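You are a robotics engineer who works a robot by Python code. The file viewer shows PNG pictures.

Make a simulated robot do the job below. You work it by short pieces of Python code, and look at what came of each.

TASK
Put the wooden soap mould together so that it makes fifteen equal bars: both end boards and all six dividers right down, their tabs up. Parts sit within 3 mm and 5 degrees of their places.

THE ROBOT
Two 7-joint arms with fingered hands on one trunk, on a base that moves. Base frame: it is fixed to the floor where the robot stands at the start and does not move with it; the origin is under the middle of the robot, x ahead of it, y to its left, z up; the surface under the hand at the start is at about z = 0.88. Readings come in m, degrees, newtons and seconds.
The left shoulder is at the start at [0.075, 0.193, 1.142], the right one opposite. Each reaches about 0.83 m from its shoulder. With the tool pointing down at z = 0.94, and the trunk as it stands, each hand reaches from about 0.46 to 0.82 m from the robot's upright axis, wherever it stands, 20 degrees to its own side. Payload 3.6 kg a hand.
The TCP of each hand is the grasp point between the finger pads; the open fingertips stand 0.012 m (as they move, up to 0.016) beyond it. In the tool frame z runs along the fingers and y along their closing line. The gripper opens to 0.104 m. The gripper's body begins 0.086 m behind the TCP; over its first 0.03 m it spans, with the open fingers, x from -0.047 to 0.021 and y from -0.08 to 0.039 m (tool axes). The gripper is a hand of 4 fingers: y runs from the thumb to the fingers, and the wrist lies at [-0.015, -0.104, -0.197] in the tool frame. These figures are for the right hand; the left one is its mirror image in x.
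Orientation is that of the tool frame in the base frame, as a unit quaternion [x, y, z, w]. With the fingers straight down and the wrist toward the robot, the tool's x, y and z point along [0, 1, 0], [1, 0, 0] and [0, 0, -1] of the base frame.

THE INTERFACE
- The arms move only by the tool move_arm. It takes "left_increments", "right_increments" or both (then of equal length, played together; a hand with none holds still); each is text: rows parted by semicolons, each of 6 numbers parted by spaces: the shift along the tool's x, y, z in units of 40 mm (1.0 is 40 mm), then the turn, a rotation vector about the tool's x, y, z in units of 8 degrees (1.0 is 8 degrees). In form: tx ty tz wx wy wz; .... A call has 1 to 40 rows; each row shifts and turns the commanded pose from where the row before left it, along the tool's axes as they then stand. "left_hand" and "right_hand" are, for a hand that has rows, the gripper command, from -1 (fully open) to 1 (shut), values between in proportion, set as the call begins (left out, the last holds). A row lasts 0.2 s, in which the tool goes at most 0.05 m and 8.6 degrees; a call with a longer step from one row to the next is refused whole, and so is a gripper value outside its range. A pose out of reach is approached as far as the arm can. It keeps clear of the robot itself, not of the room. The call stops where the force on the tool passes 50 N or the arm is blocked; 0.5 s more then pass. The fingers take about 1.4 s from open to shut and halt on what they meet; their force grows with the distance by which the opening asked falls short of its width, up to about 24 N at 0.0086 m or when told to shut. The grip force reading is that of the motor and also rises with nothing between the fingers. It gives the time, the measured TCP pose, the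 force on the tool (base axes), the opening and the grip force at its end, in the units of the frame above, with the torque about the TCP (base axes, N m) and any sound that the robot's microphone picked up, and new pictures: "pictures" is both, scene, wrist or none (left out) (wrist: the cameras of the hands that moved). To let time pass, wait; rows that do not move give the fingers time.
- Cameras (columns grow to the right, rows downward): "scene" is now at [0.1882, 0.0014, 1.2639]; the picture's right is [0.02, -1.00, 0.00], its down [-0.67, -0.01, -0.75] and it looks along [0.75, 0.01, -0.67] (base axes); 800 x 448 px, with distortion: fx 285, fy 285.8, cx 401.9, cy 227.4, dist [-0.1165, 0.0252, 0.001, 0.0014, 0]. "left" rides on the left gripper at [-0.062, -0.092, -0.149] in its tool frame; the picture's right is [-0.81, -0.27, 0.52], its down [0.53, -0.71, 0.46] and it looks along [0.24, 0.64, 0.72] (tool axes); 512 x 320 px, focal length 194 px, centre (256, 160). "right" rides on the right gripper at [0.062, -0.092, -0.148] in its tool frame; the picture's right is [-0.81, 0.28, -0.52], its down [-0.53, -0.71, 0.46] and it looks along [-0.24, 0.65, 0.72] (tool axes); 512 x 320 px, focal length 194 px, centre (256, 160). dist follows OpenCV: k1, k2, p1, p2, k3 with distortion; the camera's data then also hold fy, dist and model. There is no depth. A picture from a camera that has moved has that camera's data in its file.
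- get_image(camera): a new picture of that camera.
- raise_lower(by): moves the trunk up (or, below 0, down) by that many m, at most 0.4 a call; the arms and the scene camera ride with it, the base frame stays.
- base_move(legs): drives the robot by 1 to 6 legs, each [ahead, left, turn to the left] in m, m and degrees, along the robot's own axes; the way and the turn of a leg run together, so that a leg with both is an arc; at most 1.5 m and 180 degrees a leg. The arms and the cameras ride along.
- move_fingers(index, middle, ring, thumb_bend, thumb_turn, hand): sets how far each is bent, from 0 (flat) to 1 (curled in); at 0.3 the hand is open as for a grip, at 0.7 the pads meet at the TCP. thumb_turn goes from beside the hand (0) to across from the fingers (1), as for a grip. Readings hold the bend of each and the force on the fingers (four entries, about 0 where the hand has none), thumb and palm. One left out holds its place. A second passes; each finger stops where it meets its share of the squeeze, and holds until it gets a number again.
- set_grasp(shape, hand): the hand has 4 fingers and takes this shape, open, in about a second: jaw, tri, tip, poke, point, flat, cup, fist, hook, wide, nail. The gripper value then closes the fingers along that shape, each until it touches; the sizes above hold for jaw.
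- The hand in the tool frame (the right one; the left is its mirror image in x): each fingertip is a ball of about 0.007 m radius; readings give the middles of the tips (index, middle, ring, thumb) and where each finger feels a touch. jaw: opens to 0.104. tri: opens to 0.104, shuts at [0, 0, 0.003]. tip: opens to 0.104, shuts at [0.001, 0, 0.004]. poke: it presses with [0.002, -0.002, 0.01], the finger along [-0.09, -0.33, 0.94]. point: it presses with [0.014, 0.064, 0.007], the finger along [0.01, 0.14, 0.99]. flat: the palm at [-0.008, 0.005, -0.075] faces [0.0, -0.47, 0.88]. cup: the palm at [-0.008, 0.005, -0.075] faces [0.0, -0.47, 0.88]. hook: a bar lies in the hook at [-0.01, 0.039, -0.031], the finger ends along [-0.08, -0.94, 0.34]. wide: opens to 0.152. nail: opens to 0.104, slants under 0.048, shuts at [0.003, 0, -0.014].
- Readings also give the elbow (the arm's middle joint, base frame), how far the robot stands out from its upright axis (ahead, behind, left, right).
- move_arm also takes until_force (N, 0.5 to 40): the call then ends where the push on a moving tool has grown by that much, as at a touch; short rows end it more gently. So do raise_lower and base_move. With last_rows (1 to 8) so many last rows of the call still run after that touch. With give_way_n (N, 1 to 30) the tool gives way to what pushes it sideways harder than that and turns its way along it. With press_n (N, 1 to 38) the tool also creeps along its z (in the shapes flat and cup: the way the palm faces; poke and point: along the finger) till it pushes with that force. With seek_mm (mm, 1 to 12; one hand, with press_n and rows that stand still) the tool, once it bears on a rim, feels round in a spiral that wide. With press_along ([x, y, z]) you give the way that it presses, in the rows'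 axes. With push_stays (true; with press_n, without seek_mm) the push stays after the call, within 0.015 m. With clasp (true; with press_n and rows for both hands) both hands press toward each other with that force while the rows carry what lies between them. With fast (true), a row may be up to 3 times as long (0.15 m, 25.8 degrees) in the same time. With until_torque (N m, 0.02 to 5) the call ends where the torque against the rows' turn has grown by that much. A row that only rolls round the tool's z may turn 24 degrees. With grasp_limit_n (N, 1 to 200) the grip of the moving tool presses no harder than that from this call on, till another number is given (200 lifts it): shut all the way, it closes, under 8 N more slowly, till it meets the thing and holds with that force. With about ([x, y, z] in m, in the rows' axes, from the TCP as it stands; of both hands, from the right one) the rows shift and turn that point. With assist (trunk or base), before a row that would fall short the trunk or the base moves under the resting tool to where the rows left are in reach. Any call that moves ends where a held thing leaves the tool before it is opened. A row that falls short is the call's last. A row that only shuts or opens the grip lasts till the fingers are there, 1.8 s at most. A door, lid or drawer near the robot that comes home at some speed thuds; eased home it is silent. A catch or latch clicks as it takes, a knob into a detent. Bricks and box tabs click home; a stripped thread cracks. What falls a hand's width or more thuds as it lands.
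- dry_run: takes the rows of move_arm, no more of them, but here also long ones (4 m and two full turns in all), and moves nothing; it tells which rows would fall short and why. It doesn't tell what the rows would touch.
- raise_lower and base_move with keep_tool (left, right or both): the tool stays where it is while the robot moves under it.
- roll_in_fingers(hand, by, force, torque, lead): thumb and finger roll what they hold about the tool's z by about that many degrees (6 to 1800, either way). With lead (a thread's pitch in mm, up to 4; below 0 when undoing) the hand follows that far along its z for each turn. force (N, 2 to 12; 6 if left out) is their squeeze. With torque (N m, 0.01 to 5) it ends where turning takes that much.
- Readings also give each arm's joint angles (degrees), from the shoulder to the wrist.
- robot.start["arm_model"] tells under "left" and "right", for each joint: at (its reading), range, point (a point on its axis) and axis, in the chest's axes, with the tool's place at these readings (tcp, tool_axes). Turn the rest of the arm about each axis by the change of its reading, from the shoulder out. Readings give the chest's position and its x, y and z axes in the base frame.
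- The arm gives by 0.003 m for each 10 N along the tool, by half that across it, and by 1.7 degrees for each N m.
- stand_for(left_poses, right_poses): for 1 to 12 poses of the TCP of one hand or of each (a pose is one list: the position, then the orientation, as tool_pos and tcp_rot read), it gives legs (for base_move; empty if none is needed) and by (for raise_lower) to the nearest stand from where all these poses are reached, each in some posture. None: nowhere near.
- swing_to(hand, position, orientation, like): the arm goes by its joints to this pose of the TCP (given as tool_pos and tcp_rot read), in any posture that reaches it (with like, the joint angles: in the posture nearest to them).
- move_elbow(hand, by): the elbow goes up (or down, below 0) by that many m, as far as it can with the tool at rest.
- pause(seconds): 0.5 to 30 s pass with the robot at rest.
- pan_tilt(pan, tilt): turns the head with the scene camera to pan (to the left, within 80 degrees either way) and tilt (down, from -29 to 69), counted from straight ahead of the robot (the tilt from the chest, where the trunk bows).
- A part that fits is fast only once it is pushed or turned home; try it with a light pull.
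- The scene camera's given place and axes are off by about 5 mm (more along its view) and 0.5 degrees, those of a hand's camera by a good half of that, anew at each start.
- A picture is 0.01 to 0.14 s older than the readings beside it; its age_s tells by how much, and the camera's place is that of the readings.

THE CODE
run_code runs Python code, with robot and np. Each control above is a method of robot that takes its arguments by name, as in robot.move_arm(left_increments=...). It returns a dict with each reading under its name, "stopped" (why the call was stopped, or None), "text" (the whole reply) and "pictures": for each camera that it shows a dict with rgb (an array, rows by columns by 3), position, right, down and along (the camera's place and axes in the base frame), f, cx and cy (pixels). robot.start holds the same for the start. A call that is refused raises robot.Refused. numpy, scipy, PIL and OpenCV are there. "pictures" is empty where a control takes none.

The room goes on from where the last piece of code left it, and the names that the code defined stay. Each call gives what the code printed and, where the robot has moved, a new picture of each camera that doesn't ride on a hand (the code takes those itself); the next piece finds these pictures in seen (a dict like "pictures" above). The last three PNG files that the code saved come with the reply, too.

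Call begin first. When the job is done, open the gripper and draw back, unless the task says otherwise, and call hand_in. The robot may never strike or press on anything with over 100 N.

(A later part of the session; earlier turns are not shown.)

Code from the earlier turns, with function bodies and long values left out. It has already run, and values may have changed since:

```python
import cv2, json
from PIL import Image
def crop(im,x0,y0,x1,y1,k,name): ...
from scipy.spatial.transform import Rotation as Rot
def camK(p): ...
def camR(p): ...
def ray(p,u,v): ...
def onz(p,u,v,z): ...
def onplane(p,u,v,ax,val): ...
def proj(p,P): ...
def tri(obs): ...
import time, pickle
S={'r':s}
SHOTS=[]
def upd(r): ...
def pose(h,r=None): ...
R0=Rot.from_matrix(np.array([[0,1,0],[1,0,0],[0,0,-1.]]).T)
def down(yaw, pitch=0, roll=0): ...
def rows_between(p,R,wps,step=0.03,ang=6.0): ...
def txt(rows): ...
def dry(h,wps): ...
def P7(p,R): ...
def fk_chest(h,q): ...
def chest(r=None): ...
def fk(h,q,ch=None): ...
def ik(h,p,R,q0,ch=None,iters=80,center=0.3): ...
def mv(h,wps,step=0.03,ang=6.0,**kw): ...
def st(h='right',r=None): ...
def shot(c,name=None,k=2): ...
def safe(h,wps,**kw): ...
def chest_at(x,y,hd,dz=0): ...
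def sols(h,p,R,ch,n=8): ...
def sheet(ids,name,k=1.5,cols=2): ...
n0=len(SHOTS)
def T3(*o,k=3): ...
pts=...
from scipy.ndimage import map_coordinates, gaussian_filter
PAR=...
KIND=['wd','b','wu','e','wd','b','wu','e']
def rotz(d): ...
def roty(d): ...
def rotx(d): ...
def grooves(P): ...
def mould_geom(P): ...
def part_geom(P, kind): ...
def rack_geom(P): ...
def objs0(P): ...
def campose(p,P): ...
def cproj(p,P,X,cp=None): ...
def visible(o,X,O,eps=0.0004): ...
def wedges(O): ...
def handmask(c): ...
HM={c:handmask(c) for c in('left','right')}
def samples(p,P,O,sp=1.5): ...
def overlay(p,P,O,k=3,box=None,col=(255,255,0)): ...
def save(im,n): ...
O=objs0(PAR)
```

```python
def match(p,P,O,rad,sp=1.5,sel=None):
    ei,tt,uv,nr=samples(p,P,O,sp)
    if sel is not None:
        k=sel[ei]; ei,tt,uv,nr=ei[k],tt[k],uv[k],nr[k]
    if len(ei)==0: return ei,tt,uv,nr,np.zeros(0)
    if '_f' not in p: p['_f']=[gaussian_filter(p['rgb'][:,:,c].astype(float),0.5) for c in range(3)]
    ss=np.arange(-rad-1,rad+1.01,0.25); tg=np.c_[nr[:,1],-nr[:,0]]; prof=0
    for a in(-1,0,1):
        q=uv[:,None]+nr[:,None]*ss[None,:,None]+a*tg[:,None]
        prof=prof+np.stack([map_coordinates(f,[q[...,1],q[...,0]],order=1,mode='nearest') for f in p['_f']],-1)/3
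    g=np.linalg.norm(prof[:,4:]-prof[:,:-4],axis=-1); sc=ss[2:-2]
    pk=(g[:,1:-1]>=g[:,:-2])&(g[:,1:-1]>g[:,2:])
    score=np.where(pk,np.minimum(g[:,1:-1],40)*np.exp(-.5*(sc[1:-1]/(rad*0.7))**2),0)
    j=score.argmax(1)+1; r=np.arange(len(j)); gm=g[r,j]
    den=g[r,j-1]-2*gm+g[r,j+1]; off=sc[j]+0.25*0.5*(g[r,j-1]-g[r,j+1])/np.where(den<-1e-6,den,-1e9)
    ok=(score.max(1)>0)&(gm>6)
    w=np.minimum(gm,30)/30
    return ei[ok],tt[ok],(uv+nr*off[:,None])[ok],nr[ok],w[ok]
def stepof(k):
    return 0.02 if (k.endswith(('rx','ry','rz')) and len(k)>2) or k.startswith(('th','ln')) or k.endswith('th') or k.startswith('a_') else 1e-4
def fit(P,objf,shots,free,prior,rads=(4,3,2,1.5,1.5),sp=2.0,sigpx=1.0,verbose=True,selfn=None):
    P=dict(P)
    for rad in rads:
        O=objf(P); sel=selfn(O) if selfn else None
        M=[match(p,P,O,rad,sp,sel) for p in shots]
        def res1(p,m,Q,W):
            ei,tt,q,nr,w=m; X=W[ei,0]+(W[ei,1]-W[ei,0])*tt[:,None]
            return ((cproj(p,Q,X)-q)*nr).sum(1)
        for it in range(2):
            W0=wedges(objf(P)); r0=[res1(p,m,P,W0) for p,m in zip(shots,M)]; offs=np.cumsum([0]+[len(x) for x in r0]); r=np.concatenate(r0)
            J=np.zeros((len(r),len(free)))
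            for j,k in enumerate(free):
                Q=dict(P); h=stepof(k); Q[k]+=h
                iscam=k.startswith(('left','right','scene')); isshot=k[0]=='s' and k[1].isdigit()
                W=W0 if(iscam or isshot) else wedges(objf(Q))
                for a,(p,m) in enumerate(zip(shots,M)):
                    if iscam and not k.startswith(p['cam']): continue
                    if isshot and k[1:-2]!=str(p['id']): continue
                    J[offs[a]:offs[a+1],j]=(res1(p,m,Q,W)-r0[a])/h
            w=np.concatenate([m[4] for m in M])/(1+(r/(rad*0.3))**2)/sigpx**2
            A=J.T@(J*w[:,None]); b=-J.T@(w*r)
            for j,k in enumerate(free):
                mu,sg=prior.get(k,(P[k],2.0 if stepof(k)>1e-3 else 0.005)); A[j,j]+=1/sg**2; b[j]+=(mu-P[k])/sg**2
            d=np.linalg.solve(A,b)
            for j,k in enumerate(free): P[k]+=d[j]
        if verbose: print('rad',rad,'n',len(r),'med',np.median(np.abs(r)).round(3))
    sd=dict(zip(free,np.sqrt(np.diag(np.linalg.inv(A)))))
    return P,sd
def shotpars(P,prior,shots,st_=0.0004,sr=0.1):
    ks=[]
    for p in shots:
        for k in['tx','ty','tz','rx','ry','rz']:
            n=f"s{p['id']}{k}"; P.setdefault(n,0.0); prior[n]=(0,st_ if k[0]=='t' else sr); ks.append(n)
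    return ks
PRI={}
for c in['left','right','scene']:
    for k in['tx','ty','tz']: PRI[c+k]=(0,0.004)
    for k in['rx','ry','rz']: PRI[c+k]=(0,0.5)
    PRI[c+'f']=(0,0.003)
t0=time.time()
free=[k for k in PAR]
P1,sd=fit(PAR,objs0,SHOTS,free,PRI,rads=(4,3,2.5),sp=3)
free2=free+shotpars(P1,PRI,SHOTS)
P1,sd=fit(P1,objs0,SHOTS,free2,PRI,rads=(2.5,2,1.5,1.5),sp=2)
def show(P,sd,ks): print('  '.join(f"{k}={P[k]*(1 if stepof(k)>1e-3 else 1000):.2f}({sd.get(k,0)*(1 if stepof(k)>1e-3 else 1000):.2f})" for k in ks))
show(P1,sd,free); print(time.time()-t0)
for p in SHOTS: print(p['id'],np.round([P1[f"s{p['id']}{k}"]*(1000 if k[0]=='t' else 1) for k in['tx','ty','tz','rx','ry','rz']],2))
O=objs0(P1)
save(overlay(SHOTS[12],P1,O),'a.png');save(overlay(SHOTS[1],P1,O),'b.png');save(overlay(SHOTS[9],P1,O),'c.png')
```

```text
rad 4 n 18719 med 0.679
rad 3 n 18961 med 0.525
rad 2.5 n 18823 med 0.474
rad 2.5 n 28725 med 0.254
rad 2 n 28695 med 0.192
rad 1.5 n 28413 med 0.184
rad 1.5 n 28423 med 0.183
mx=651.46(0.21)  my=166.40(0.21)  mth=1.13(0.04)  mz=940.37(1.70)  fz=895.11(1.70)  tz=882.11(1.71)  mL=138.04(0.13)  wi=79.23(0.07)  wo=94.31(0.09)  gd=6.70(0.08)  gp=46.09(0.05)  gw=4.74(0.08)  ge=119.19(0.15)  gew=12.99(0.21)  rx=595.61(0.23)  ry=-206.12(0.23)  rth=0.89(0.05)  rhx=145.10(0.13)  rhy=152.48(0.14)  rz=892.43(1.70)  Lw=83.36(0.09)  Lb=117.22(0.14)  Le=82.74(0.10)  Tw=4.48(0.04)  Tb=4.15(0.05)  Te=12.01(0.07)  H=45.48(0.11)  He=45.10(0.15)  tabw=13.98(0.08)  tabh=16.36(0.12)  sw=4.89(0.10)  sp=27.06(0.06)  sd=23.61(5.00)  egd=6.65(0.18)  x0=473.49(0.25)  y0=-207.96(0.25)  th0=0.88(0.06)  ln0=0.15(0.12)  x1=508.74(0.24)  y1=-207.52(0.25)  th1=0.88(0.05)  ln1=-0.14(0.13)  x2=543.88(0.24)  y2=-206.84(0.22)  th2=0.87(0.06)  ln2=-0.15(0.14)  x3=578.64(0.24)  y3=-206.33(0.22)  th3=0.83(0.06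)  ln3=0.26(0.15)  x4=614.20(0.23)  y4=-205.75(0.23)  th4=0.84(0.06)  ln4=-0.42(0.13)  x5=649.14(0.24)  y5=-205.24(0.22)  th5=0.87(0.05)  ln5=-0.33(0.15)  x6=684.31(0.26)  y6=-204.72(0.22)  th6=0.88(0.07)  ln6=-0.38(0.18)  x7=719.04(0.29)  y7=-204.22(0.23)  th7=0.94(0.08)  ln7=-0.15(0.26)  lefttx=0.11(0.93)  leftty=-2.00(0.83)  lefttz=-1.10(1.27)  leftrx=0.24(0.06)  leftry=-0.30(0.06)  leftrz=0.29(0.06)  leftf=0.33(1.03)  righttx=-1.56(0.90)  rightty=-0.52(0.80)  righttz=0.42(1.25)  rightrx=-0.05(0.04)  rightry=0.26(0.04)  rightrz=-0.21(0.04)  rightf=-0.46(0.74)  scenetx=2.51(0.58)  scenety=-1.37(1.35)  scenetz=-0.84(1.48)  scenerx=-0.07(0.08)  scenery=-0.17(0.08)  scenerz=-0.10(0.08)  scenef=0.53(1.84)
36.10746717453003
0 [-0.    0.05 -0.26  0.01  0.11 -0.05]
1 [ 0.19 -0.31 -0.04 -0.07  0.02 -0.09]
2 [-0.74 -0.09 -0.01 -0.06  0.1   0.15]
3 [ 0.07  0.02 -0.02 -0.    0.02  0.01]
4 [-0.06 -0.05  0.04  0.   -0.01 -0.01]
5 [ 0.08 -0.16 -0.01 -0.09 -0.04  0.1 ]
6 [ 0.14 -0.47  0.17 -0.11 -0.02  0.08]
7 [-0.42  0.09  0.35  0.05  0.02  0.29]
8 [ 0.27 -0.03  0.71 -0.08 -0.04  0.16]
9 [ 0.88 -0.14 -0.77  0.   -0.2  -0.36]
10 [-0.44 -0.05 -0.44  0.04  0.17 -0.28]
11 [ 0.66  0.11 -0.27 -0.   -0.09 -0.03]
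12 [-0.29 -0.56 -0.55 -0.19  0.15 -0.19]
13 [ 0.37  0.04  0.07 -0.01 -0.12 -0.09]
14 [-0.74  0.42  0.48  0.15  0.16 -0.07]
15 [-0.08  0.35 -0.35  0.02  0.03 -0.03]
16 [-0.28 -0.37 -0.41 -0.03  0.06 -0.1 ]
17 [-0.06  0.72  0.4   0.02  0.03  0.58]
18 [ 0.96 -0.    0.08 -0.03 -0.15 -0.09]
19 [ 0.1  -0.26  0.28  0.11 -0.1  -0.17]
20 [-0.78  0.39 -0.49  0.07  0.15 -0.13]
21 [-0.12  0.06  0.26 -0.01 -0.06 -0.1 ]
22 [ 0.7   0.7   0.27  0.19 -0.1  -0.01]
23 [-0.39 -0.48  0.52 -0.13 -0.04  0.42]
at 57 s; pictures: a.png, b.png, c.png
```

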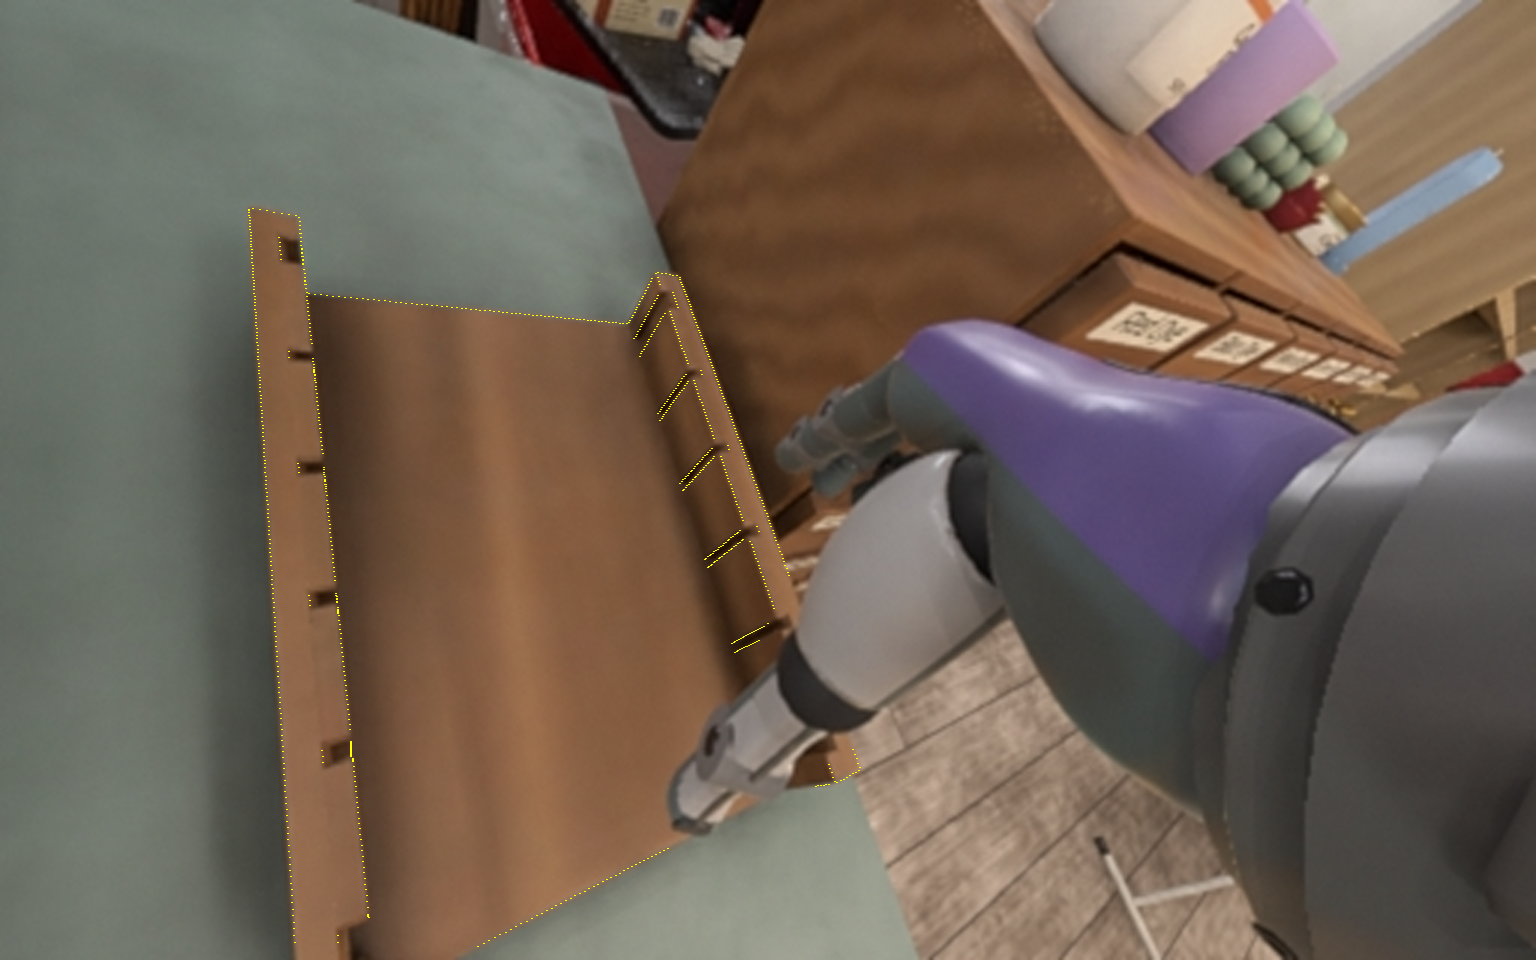

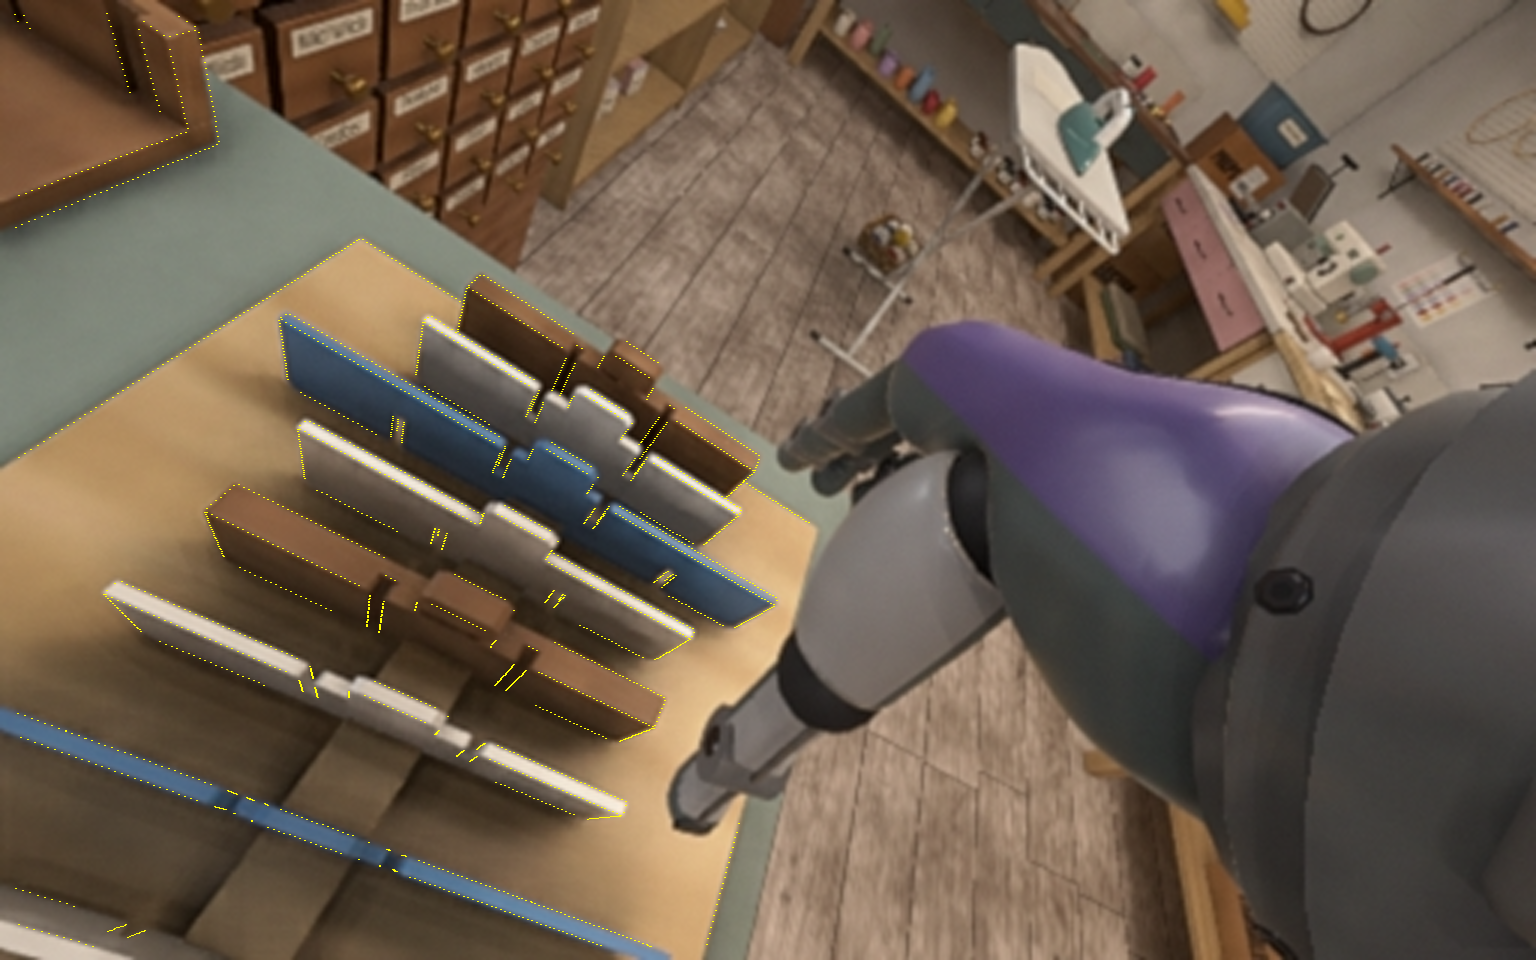

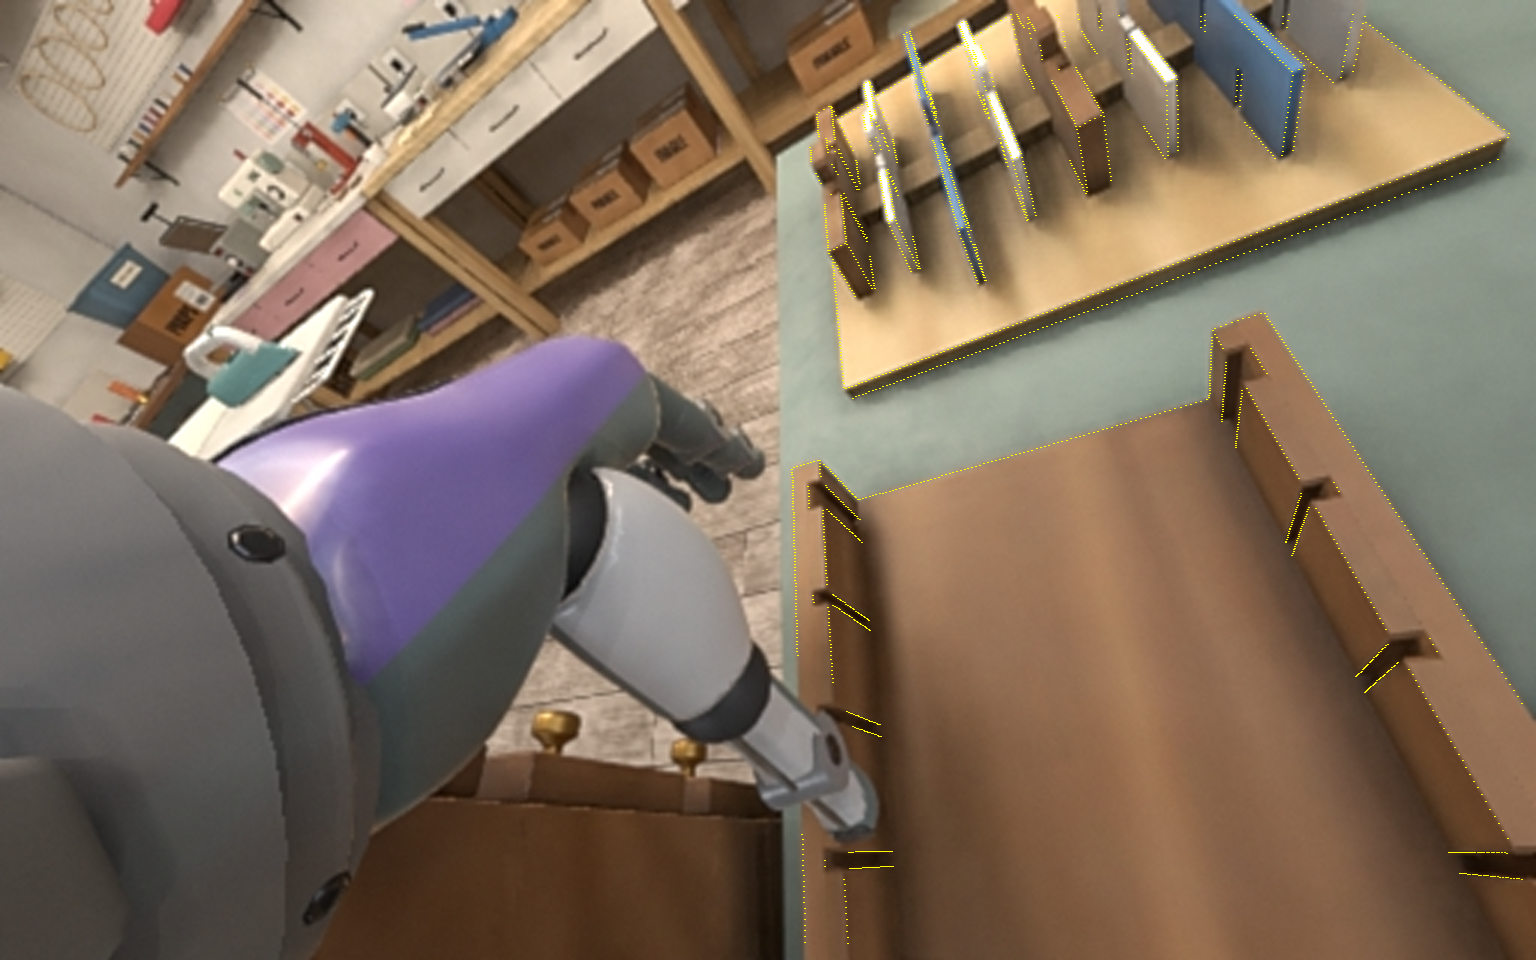

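```python
pickle.dump((P1,PRI),open('P1.pk','wb'))
safe('right',[([0.62,-0.05,1.06],down(45)),([0.53,0.1,1.06],down(90))]); st()
def hold(h='right',n=1,**kw): return upd(robot.move_arm(**{h+'_increments':'; '.join(['0 0 0 0 0 0']*n)},**kw))
def hs(h='right'):
    r=S['r']; print('w',r[h+'_width'],'gf',r[h+'_gripper_force'],'bend',r[h+'_bend'],'ff',r[h+'_finger forces'],'tips',r[h+'_fingertips'],{k:v for k,v in r.items() if h in k and 'touch' in k}, {k:v for k,v in r.items() if 'sound' in k or 'heard' in k})
r=upd(robot.set_grasp(shape='tri',hand='right')); hs()
ims=[]
for g in(0.4,0.6,0.8,1.0):
    hold(right_hand=g); print(g); hs(); st()
    if g in(0.6,1.0):
        p=shot('scene'); ims.append(p)
crop(ims[0]['rgb'],350,50,650,250,4,'a.png'); shot('right','b.png',3)
```

```text
right t 60.9 p [0.5301 0.1    1.0603] ypr [90.34 -0.   -0.34] F [-0.3, 0.5, 0.0] M [-0.01, 0.0, 0.01] w 0.1036 q [144.4, 44.0, -99.7, 105.5, 128.5, -61.2, -34.8]
w 0.1021 gf 0.1 bend [0.31, 0.3, 0.92, 0.3, 0.97] ff [0.0, 0.0, 0.0, 0.1, 0.0, 0.1] tips [[0.0079, 0.0575, 0.0028], [-0.0084, 0.0595, 0.0039], [-0.0254, -0.0074, -0.0508], [-0.0002, -0.0582, 0.0024]] {} {}
0.4
w 0.0316 gf 0.0 bend [0.58, 0.58, 0.95, 0.58, 1.0] ff [0.0, 0.0, 0.0, 0.0, 0.0, 0.1] tips [[0.009, 0.023, 0.0037], [-0.0078, 0.0222, 0.0039], [-0.025, -0.007, -0.0552], [-0.0001, -0.0242, 0.0031]] {} {}
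right t 63.7 p [0.5304 0.1    1.06  ] ypr [90.23 -0.   -0.34] F [0.7, -1.1, -0.5] M [0.0, 0.02, 0.02] w 0.0316 q [144.3, 44.1, -99.7, 105.4, 128.4, -61.2, -34.7]
0.6
w 0.0195 gf 0.0 bend [0.63, 0.63, 0.95, 0.62, 1.0] ff [0.1, 0.0, 0.0, 0.1, 0.1, 0.0] tips [[0.0081, 0.0158, 0.0033], [-0.0087, 0.0173, 0.0038], [-0.0257, -0.0076, -0.0554], [-0.0005, -0.0171, 0.0023]] {} {}
right t 64.9 p [0.5304 0.1    1.06  ] ypr [90.23 -0.   -0.34] F [0.2, 0.0, -0.4] M [0.03, 0.0, 0.03] w 0.0195 q [144.3, 44.1, -99.7, 105.4, 128.4, -61.2, -34.7]
0.8
w 0.009 gf 0.0 bend [0.66, 0.66, 0.95, 0.67, 1.0] ff [0.0, 0.0, 0.0, 0.1, 0.1, 0.0] tips [[0.0085, 0.0121, 0.004], [-0.0088, 0.0118, 0.0038], [-0.0245, -0.0071, -0.0546], [-0.0001, -0.0128, 0.0039]] {} {}
right t 66.2 p [0.5304 0.1    1.06  ] ypr [90.23 -0.   -0.34] F [-0.7, -0.1, 0.9] M [-0.01, 0.0, 0.01] w 0.009 q [144.3, 44.1, -99.7, 105.4, 128.4, -61.2, -34.7]
1.0
w 0.0 gf 23.7 bend [0.71, 0.71, 0.96, 0.7, 1.0] ff [0.0, 0.0, 0.0, 0.1, 0.0, 0.1] tips [[0.0086, 0.0031, 0.0038], [-0.0087, 0.0033, 0.0029], [-0.0254, -0.0076, -0.0569], [-0.0001, -0.0027, 0.002]] {} {}
right t 67.1 p [0.5304 0.0999 1.06  ] ypr [90.23 -0.   -0.34] F [0.3, 0.3, 0.2] M [0.01, 0.05, -0.03] w 0.0 q [144.3, 44.1, -99.7, 105.4, 128.4, -61.2, -34.7]
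at 67 s; pictures: scene, a.png, b.png
```

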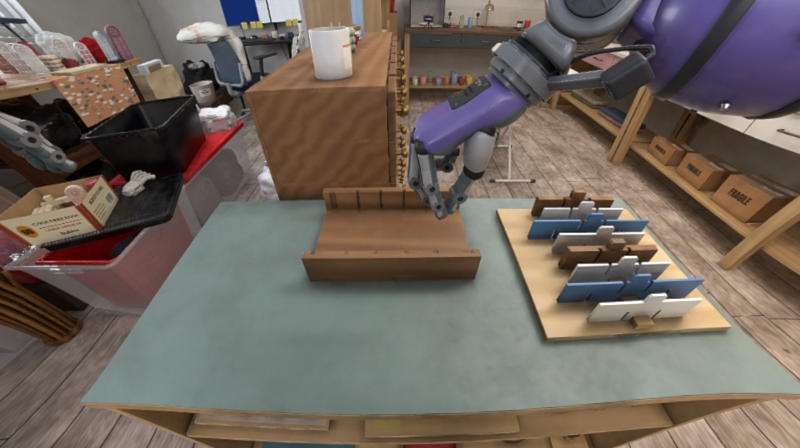

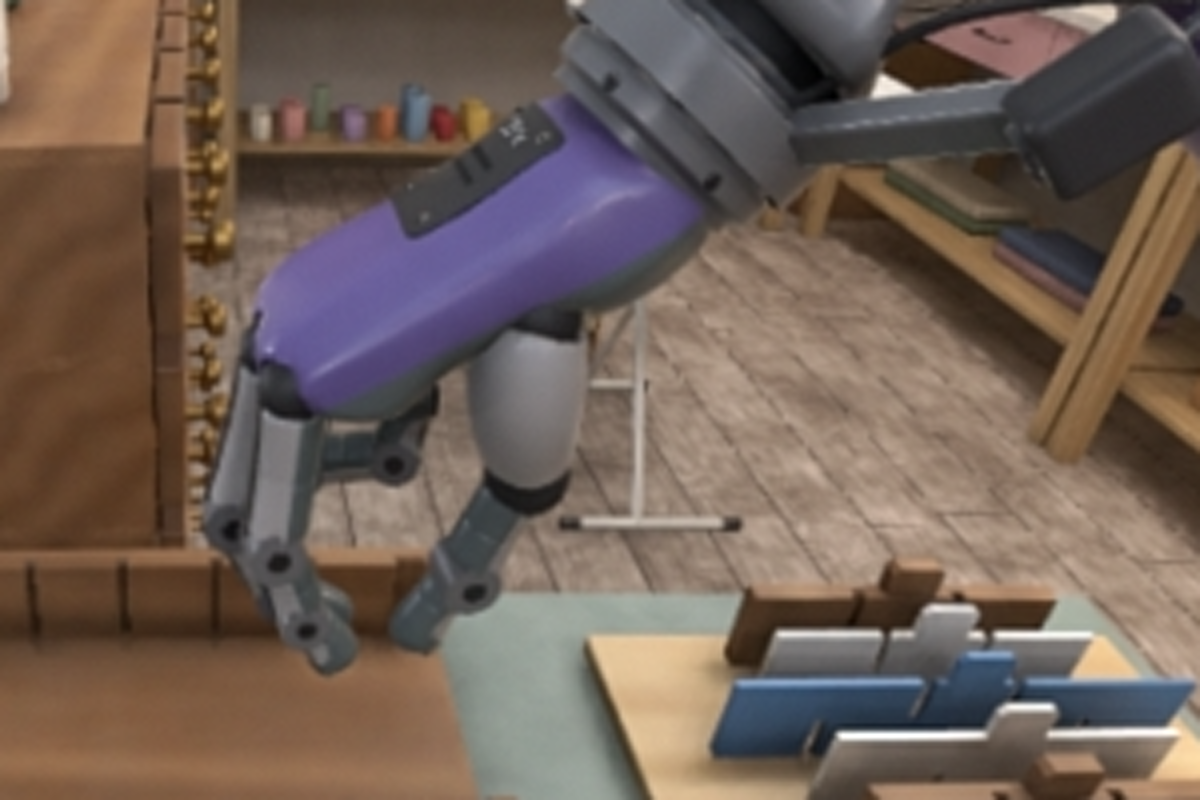

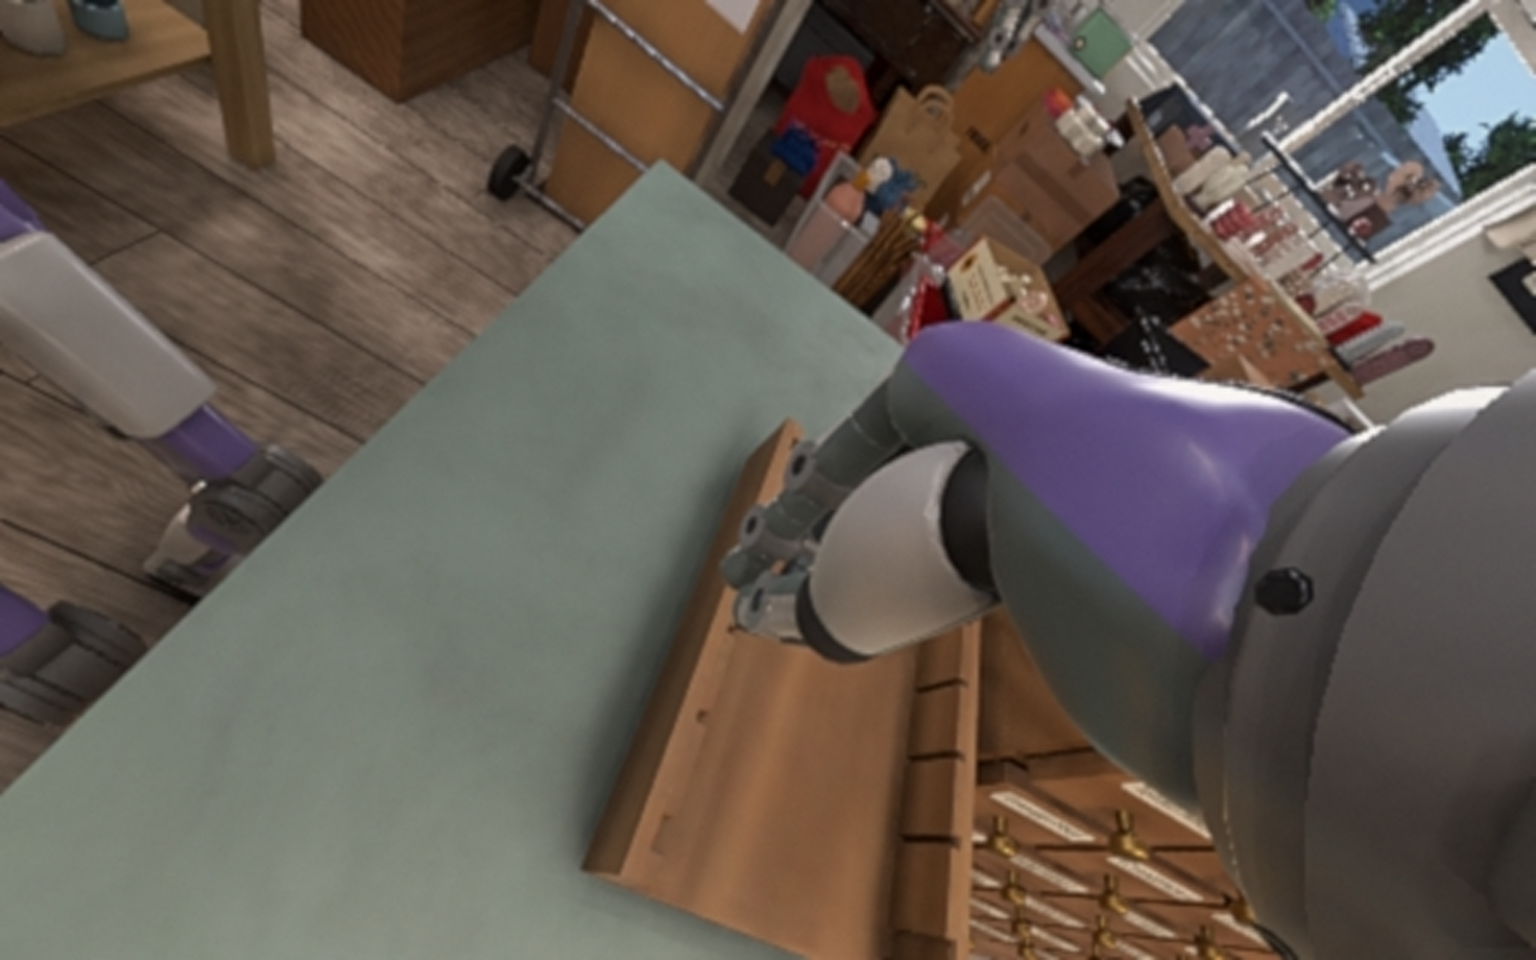

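```python
CMD={}
def sync(h='right'): CMD[h]=pose(h)
def go(h,wps,step=0.03,ang=6.0,check=True,settle=0,**kw):
    p,R=CMD[h]; rows=rows_between(p,R,wps,step,ang)+[np.zeros(6)]*settle
    if check:
        t=robot.dry_run(**{h+'_increments':txt(rows_between(p,R,wps,0.048,8.4))})['text']
        if 'every row is in reach' not in t: print('NOT moved:',t.split('\n')[0]); raise RuntimeError('reach')
    while rows:
        r=upd(robot.move_arm(**{h+'_increments':txt(rows[:40])},**kw)); rows=rows[40:]
        if r['stopped']: print('STOPPED',r['stopped']); sync(h); return r
    CMD[h]=(np.array(wps[-1][0],float),wps[-1][1]); return r
def dev(h='right'):
    p,R=pose(h); return np.round((p-CMD[h][0])*1000,2),np.round(np.degrees((R*CMD[h][1].inv()).as_rotvec()),2)
sync('right'); sync('left')
hold(right_hand=0.6)
for P,yw in [([0.50,0.05,1.0],45),([0.5,0.03,0.96],20),([0.5,0.03,0.92],20),([0.5,0.03,0.902],20)]:
    go('right',[(P,down(yw))]); print(dev())
r=go('right',[([0.5,0.03,0.885],down(20))],step=0.0007,until_force=2.0,check=False); st(); hs(); print(r['text'][:300])
```

```text
(array([ 0.3,  2.2, -1.1]), array([ 0.27, -0.24, -0.03]))
(array([ 0.4,  1. , -0.8]), array([ 0.03, -0.16, -0.21]))
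(array([ 0. ,  1.8, -0.7]), array([ 0.28, -0.2 , -0.21]))
(array([ 0.5,  1. , -0.9]), array([ 0.28, -0.2 , -0.21]))
STOPPED stopped in row 16 (right hand): the force on the tool changed by as much as was asked; the commanded pose now lies on the row's line, as far along as the tool got
right t 76.8 p [0.5007 0.0315 0.8924] ypr [19.79 -0.2   0.28] F [0.1, 0.1, 0.3] M [-0.01, 0.02, -0.03] w 0.0215 q [133.2, 56.5, -118.2, 140.3, 43.2, -60.7, 78.8]
w 0.0215 gf 0.0 bend [0.62, 0.62, 0.95, 0.62, 1.0] ff [0.0, 0.1, 0.0, 0.0, 0.3, 0.0] tips [[0.009, 0.0174, 0.0044], [-0.0088, 0.0187, 0.0041], [-0.0255, -0.0069, -0.0559], [-0.0002, -0.0188, 0.0031]] {'right_touch': [None, None, None, [0.0027, -0.0215, 0.0109]]} {}
clock: 76.8
left_tool_pos: [0.481, 0.5606, 1.1195]
left_tcp_rot: [0.708, 0.706, 0.0, 0.001]
left_force: [-0.8, 0.0, 0.3]
left_moment: [-0.03, 0.01, -0.01]
left_width: 0.1038
left_gripper_force: 0.0
left_shape: jaw
left_bend: [0.3, 0.3, 0.3, 0.3, 0.97]
left_finger forces: [0.0, 0.1, 0.1, 0.1, 0.0, 0.
at 77 s; pictures: scene
```

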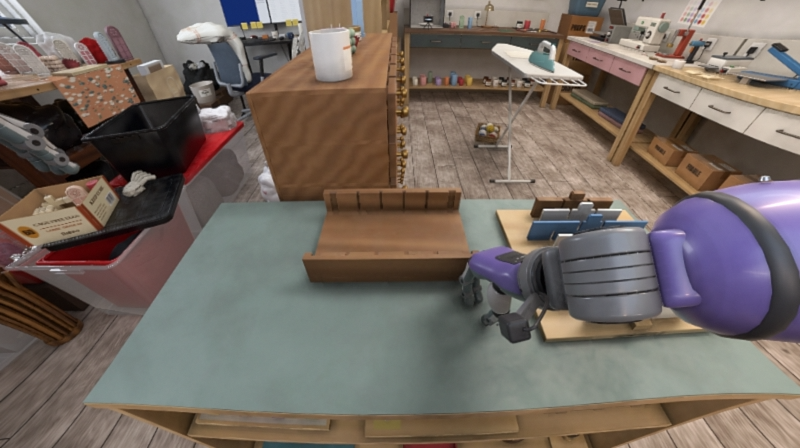

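```python
go('right',[([0.5,0.03,1.0],down(20))])
# hand-eye (nominal) from shots
HE={}
for c in('left','right'):
    L=[p for p in SHOTS if p['cam']==c]
    HE[c]=(np.mean([p['tR'].inv().apply(p['position']-p['tp']) for p in L],0),Rot.from_matrix([p['tR'].inv().as_matrix()@camR(p) for p in L]).mean().as_matrix())
    print(HE[c][0],np.std([p['tR'].inv().apply(p['position']-p['tp']) for p in L],0))
def toolpose(p,P):
    # tool pose in the model frame that goes with the fitted camera pose
    c=p['cam']; o,R=campose(p,P); t,Rn=HE[c]
    t=t+Rn@np.array([P[c+'tx'],P[c+'ty'],P[c+'tz']]); Rn=Rn@Rot.from_rotvec(np.radians([P[c+'rx'],P[c+'ry'],P[c+'rz']])).as_matrix()
    Rt=R@Rn.T; return o-Rt@t,Rt
polyC=np.array([(715,570),(735,520),(785,450),(890,355),(915,320),(980,310),(1170,370),(1290,390),(1360,420),(1536,370),(1536,960),(1250,960),(1190,820),(1080,750),(1000,620),(930,635),(860,672),(810,665),(725,645),(722,600)])/3
MC=np.zeros((320,512),np.uint8); cv2.fillPoly(MC,[polyC.astype(np.int32)],1); MC=cv2.dilate(MC,np.ones((5,5)))
MH=cv2.dilate(MC,np.ones((3,3))); cv2.fillPoly(MH,[(np.array([(700,640),(720,700),(860,700),(930,640),(800,560)])/3).astype(np.int32)],1)
PM=dict(P1)
def ypr(Rm): return (Rot.from_matrix(Rm)*R0.inv()).as_euler('zyx',degrees=True)
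def locate(p,objf,P=None,extra=[],pri={},rads=(3,2,1.5,1.2)):
    P=dict(P or PM); pr=dict(PRI); pr.update(pri); ks=shotpars(P,pr,[p],0.0007,0.25)
    P,sd=fit(P,objf,[p],ks+extra,pr,rads=rads,sp=1.5,verbose=False)
    return P,sd
def grasp_pose(i,dz=0.0):
    return np.array([PM[f'x{i}'],PM[f'y{i}'],PM['rz']+0.0452+0.0128+dz]),down(0.87)
gp,gR=grasp_pose(3)
go('right',[(gp+[0,0,0.05],gR),(gp+[0,0,0.025],gR)],right_hand=0.57); print(dev()); hs()
p=shot('right'); p['mask']=MH
Q,sd=locate(p,objs0); tp,tR=toolpose(p,Q); print('vis',tp,ypr(tR),'target',gp); st()
save(overlay(p,Q,objs0(Q)),'a.png')
```

```text
[-0.0615 -0.0928 -0.1491] [0.0004 0.0009 0.0008]
[ 0.0613 -0.0927 -0.1479] [0.0008 0.0011 0.0006]
(array([-1.04, -1.17, -1.83]), array([-0.16,  0.32,  0.43]))
w 0.0227 gf 0.0 bend [0.61, 0.62, 0.95, 0.61, 1.0] ff [0.0, 0.0, 0.1, 0.0, 0.0, 0.0] tips [[0.0089, 0.0171, 0.0047], [-0.0088, 0.0187, 0.0041], [-0.0255, -0.0069, -0.0559], [-0.0001, -0.0196, 0.0025]] {} {}
vis [ 0.5772 -0.2076  0.9757] [ 1.2109  0.3619 -0.0312] target [ 0.5786 -0.2063  0.9504]
right t 80.3 p [ 0.5776 -0.2075  0.9736] ypr [ 1.3   0.32 -0.17] F [-0.4, 0.8, 0.7] M [-0.02, -0.02, -0.01] w 0.0227 q [141.8, 83.7, -107.7, 115.7, 73.6, -61.3, 35.1]
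at 80 s; pictures: scene, a.png
```

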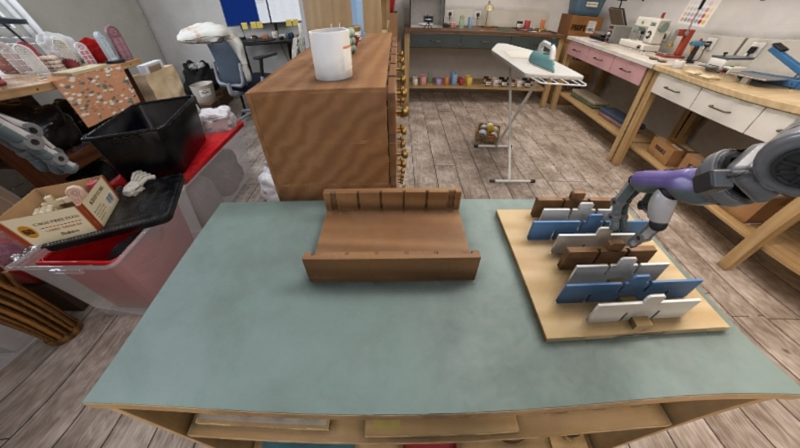

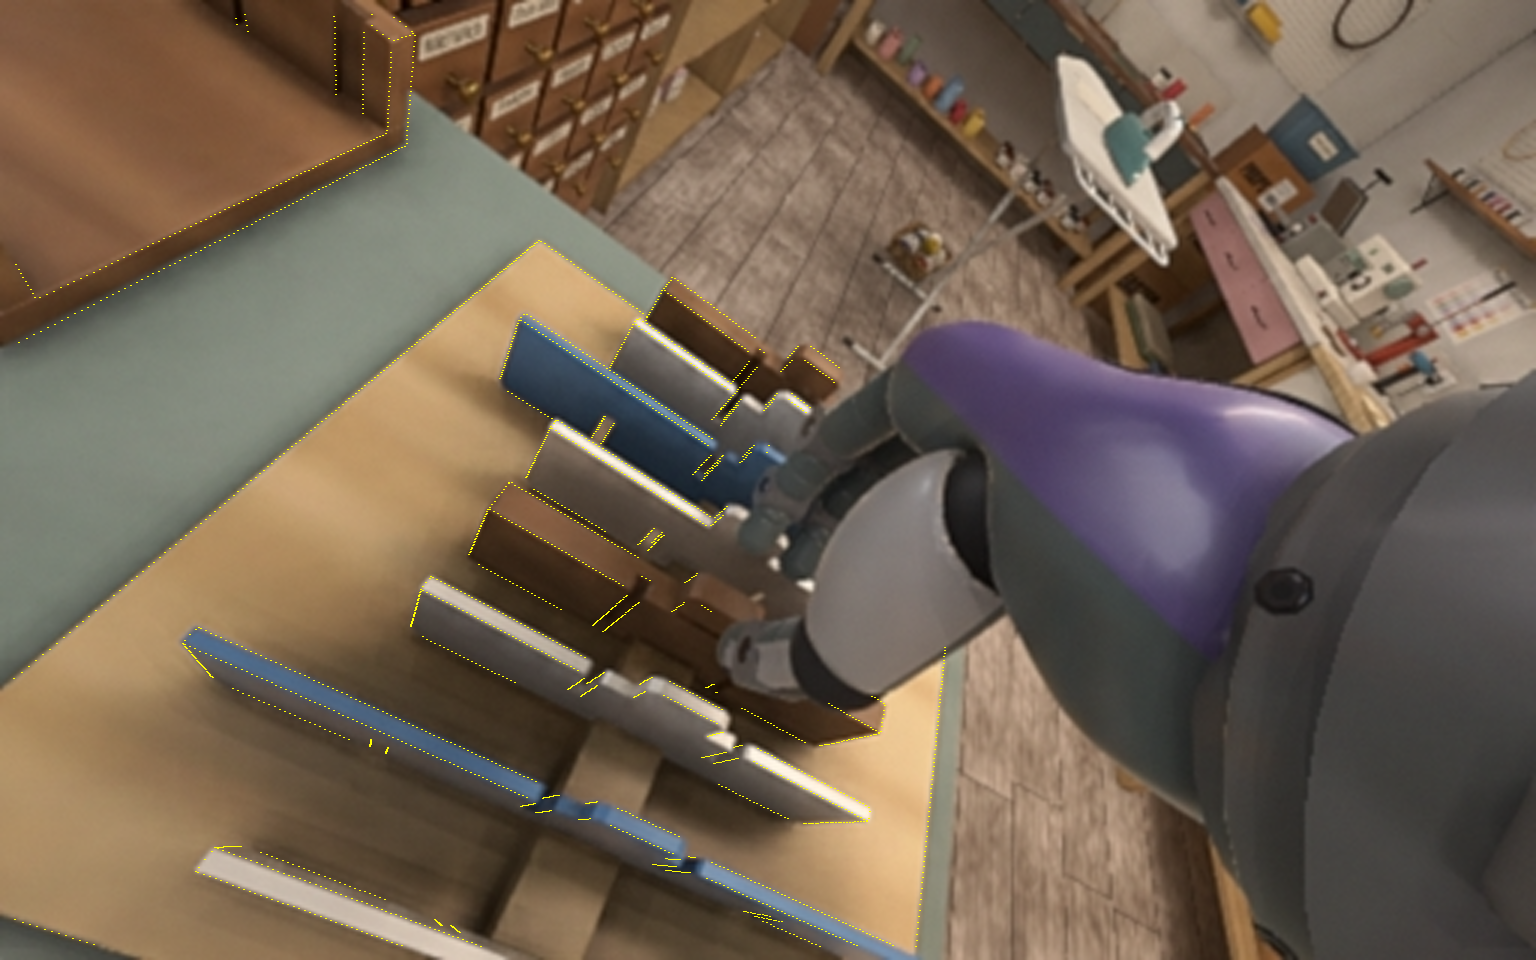

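```python
hold(right_hand=0.63); hs()
CMD['right']=(tp-[0,0,0.0007],Rot.from_matrix(tR))
go('right',[(gp+[0,0,0.02],gR)])
r=go('right',[(gp,gR)],step=0.003,until_force=3,check=False); st(); hs()
p=shot('right'); p['mask']=MH
Q,sd=locate(p,objs0); tp,tR=toolpose(p,Q); print('vis',tp,ypr(tR),'target',gp)
save(overlay(p,Q,objs0(Q),k=6,box=(130,120,330,290)),'a.png')
```

```text
w 0.0197 gf 0.0 bend [0.63, 0.64, 0.96, 0.63, 1.0] ff [0.0, 0.0, 0.1, 0.0, 0.1, 0.0] tips [[0.0084, 0.0155, 0.0026], [-0.0093, 0.0145, 0.0038], [-0.0253, -0.0075, -0.0565], [0.0008, -0.0135, 0.0029]] {} {}
STOPPED stopped in row 7 (right hand): the force on the tool changed by as much as was asked; the commanded pose now lies on the row's line, as far along as the tool got
right t 83.7 p [ 0.5802 -0.2058  0.9545] ypr [ 0.81 -0.33 -0.16] F [-0.2, -1.1, -0.4] M [-0.03, -0.03, 0.01] w 0.0182 q [139.2, 83.6, -109.1, 116.1, 69.9, -57.9, 37.8]
w 0.0182 gf 0.2 bend [0.62, 0.63, 0.95, 0.63, 1.0] ff [0.0, 1.0, 0.1, 0.0, 0.0, 0.0] tips [[0.0086, 0.0171, 0.0035], [-0.0092, 0.0171, 0.0037], [-0.0251, -0.0068, -0.0552], [0.0003, -0.0184, 0.0027]] {'right_touch': [None, [-0.0082, 0.0314, 0.0019], None, None]} {}
vis [ 0.5806 -0.206   0.9548] [ 0.7031 -0.4938 -0.0809] target [ 0.5786 -0.2063  0.9504]
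at 84 s; pictures: scene, a.png
```

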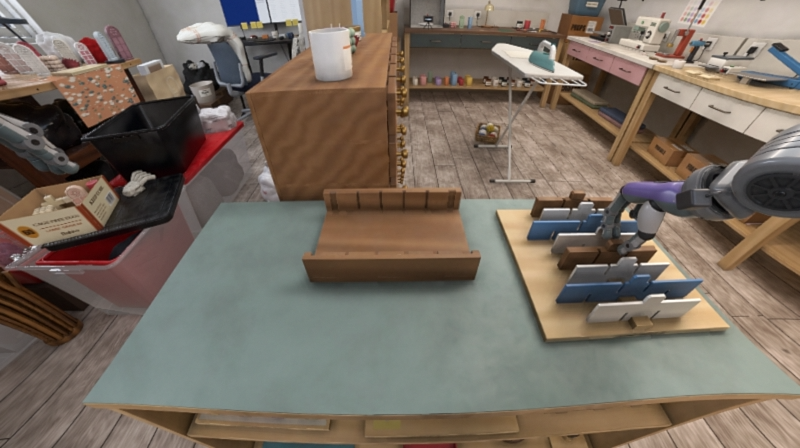

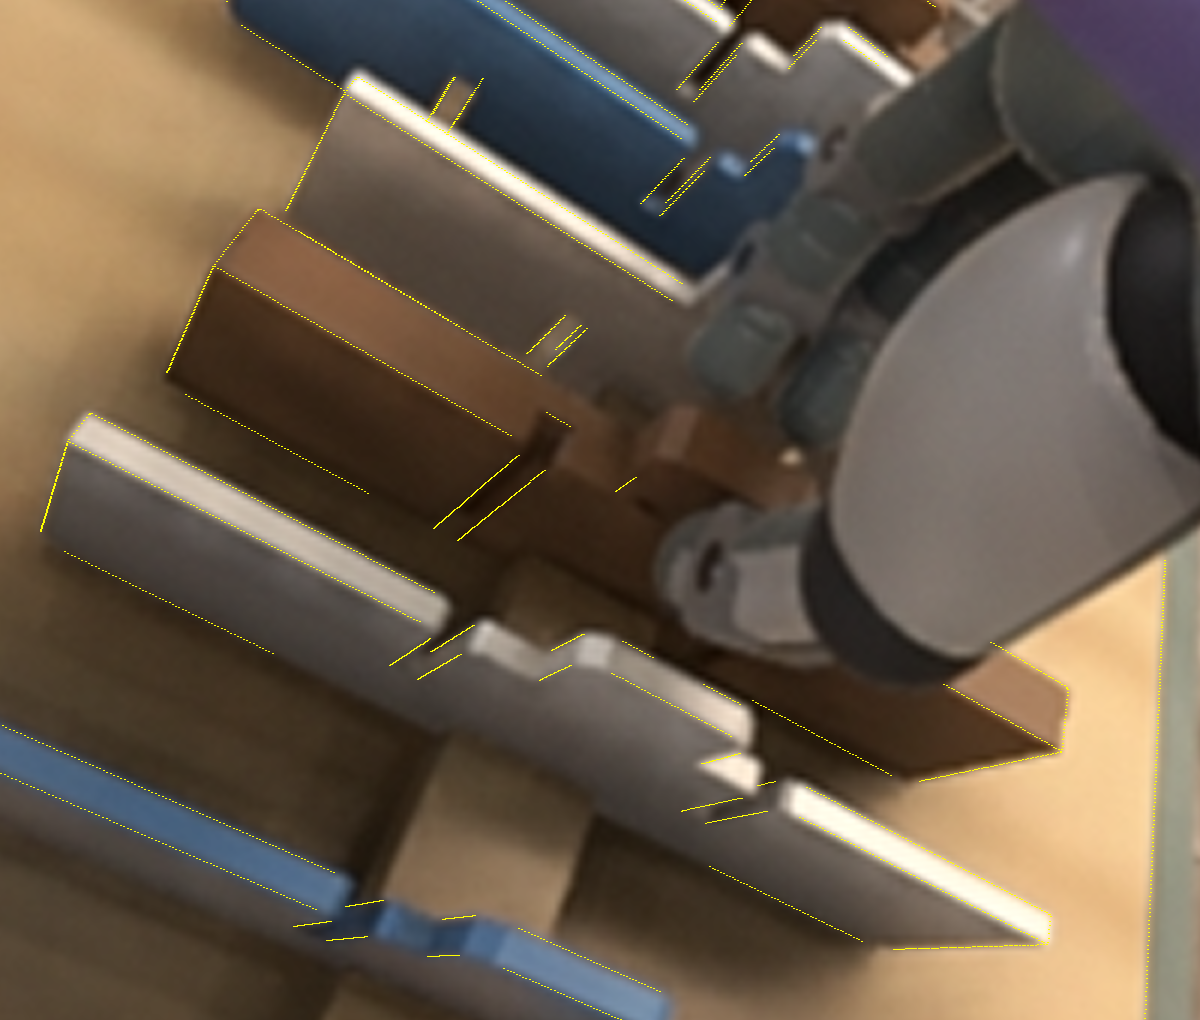

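```python
def vis(objf=None,mask=None,h='right'):
    p=shot(h)
    if h=='right': p['mask']=MH if mask is None else mask
    Q,sd=locate(p,objf or objs0); tp,tR=toolpose(p,Q); print('vis',tp,ypr(tR),'read',pose(h)[0]); return p,Q,tp,tR
CMD['right']=(tp,Rot.from_matrix(tR))
go('right',[(np.array([gp[0]-0.0007,gp[1],tp[2]+0.001]),gR)],check=False)
hold(right_hand=0.70); hs()
p,Q,tp,tR=vis()
r=go('right',[(gp+[-0.0007,0,0.0005],gR)],step=0.002,until_force=3,check=False); st(); hs()
p,Q,tp,tR=vis()
save(overlay(p,Q,objs0(Q),k=6,box=(130,120,330,290)),'a.png')
```

```text
w 0.0155 gf 0.0 bend [0.63, 0.64, 0.95, 0.64, 1.0] ff [0.0, 0.0, 0.1, 0.0, 0.1, 0.1] tips [[0.0082, 0.0148, 0.0024], [-0.0086, 0.0145, 0.0042], [-0.0251, -0.0068, -0.0552], [0.0001, -0.0148, 0.003]] {} {}
vis [ 0.5772 -0.206   0.9559] [ 0.6999  0.0755 -0.0986] read [ 0.5785 -0.2058  0.9555]
right t 86.1 p [ 0.5775 -0.2071  0.9505] ypr [ 0.73  0.08 -0.08] F [0.1, -0.9, -0.2] M [0.01, 0.01, -0.05] w 0.0156 q [138.7, 83.9, -109.1, 116.4, 69.9, -58.0, 37.8]
w 0.0156 gf 0.0 bend [0.63, 0.64, 0.95, 0.64, 1.0] ff [0.0, 0.1, 0.1, 0.1, 0.0, 0.0] tips [[0.0082, 0.0148, 0.0024], [-0.0086, 0.0145, 0.0042], [-0.0251, -0.0068, -0.0552], [0.0001, -0.0162, 0.003]] {} {}
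vis [ 0.5772 -0.2067  0.951 ] [ 0.6822  0.054  -0.1016] read [ 0.5775 -0.2071  0.9505]
at 86 s; pictures: scene, a.png
```

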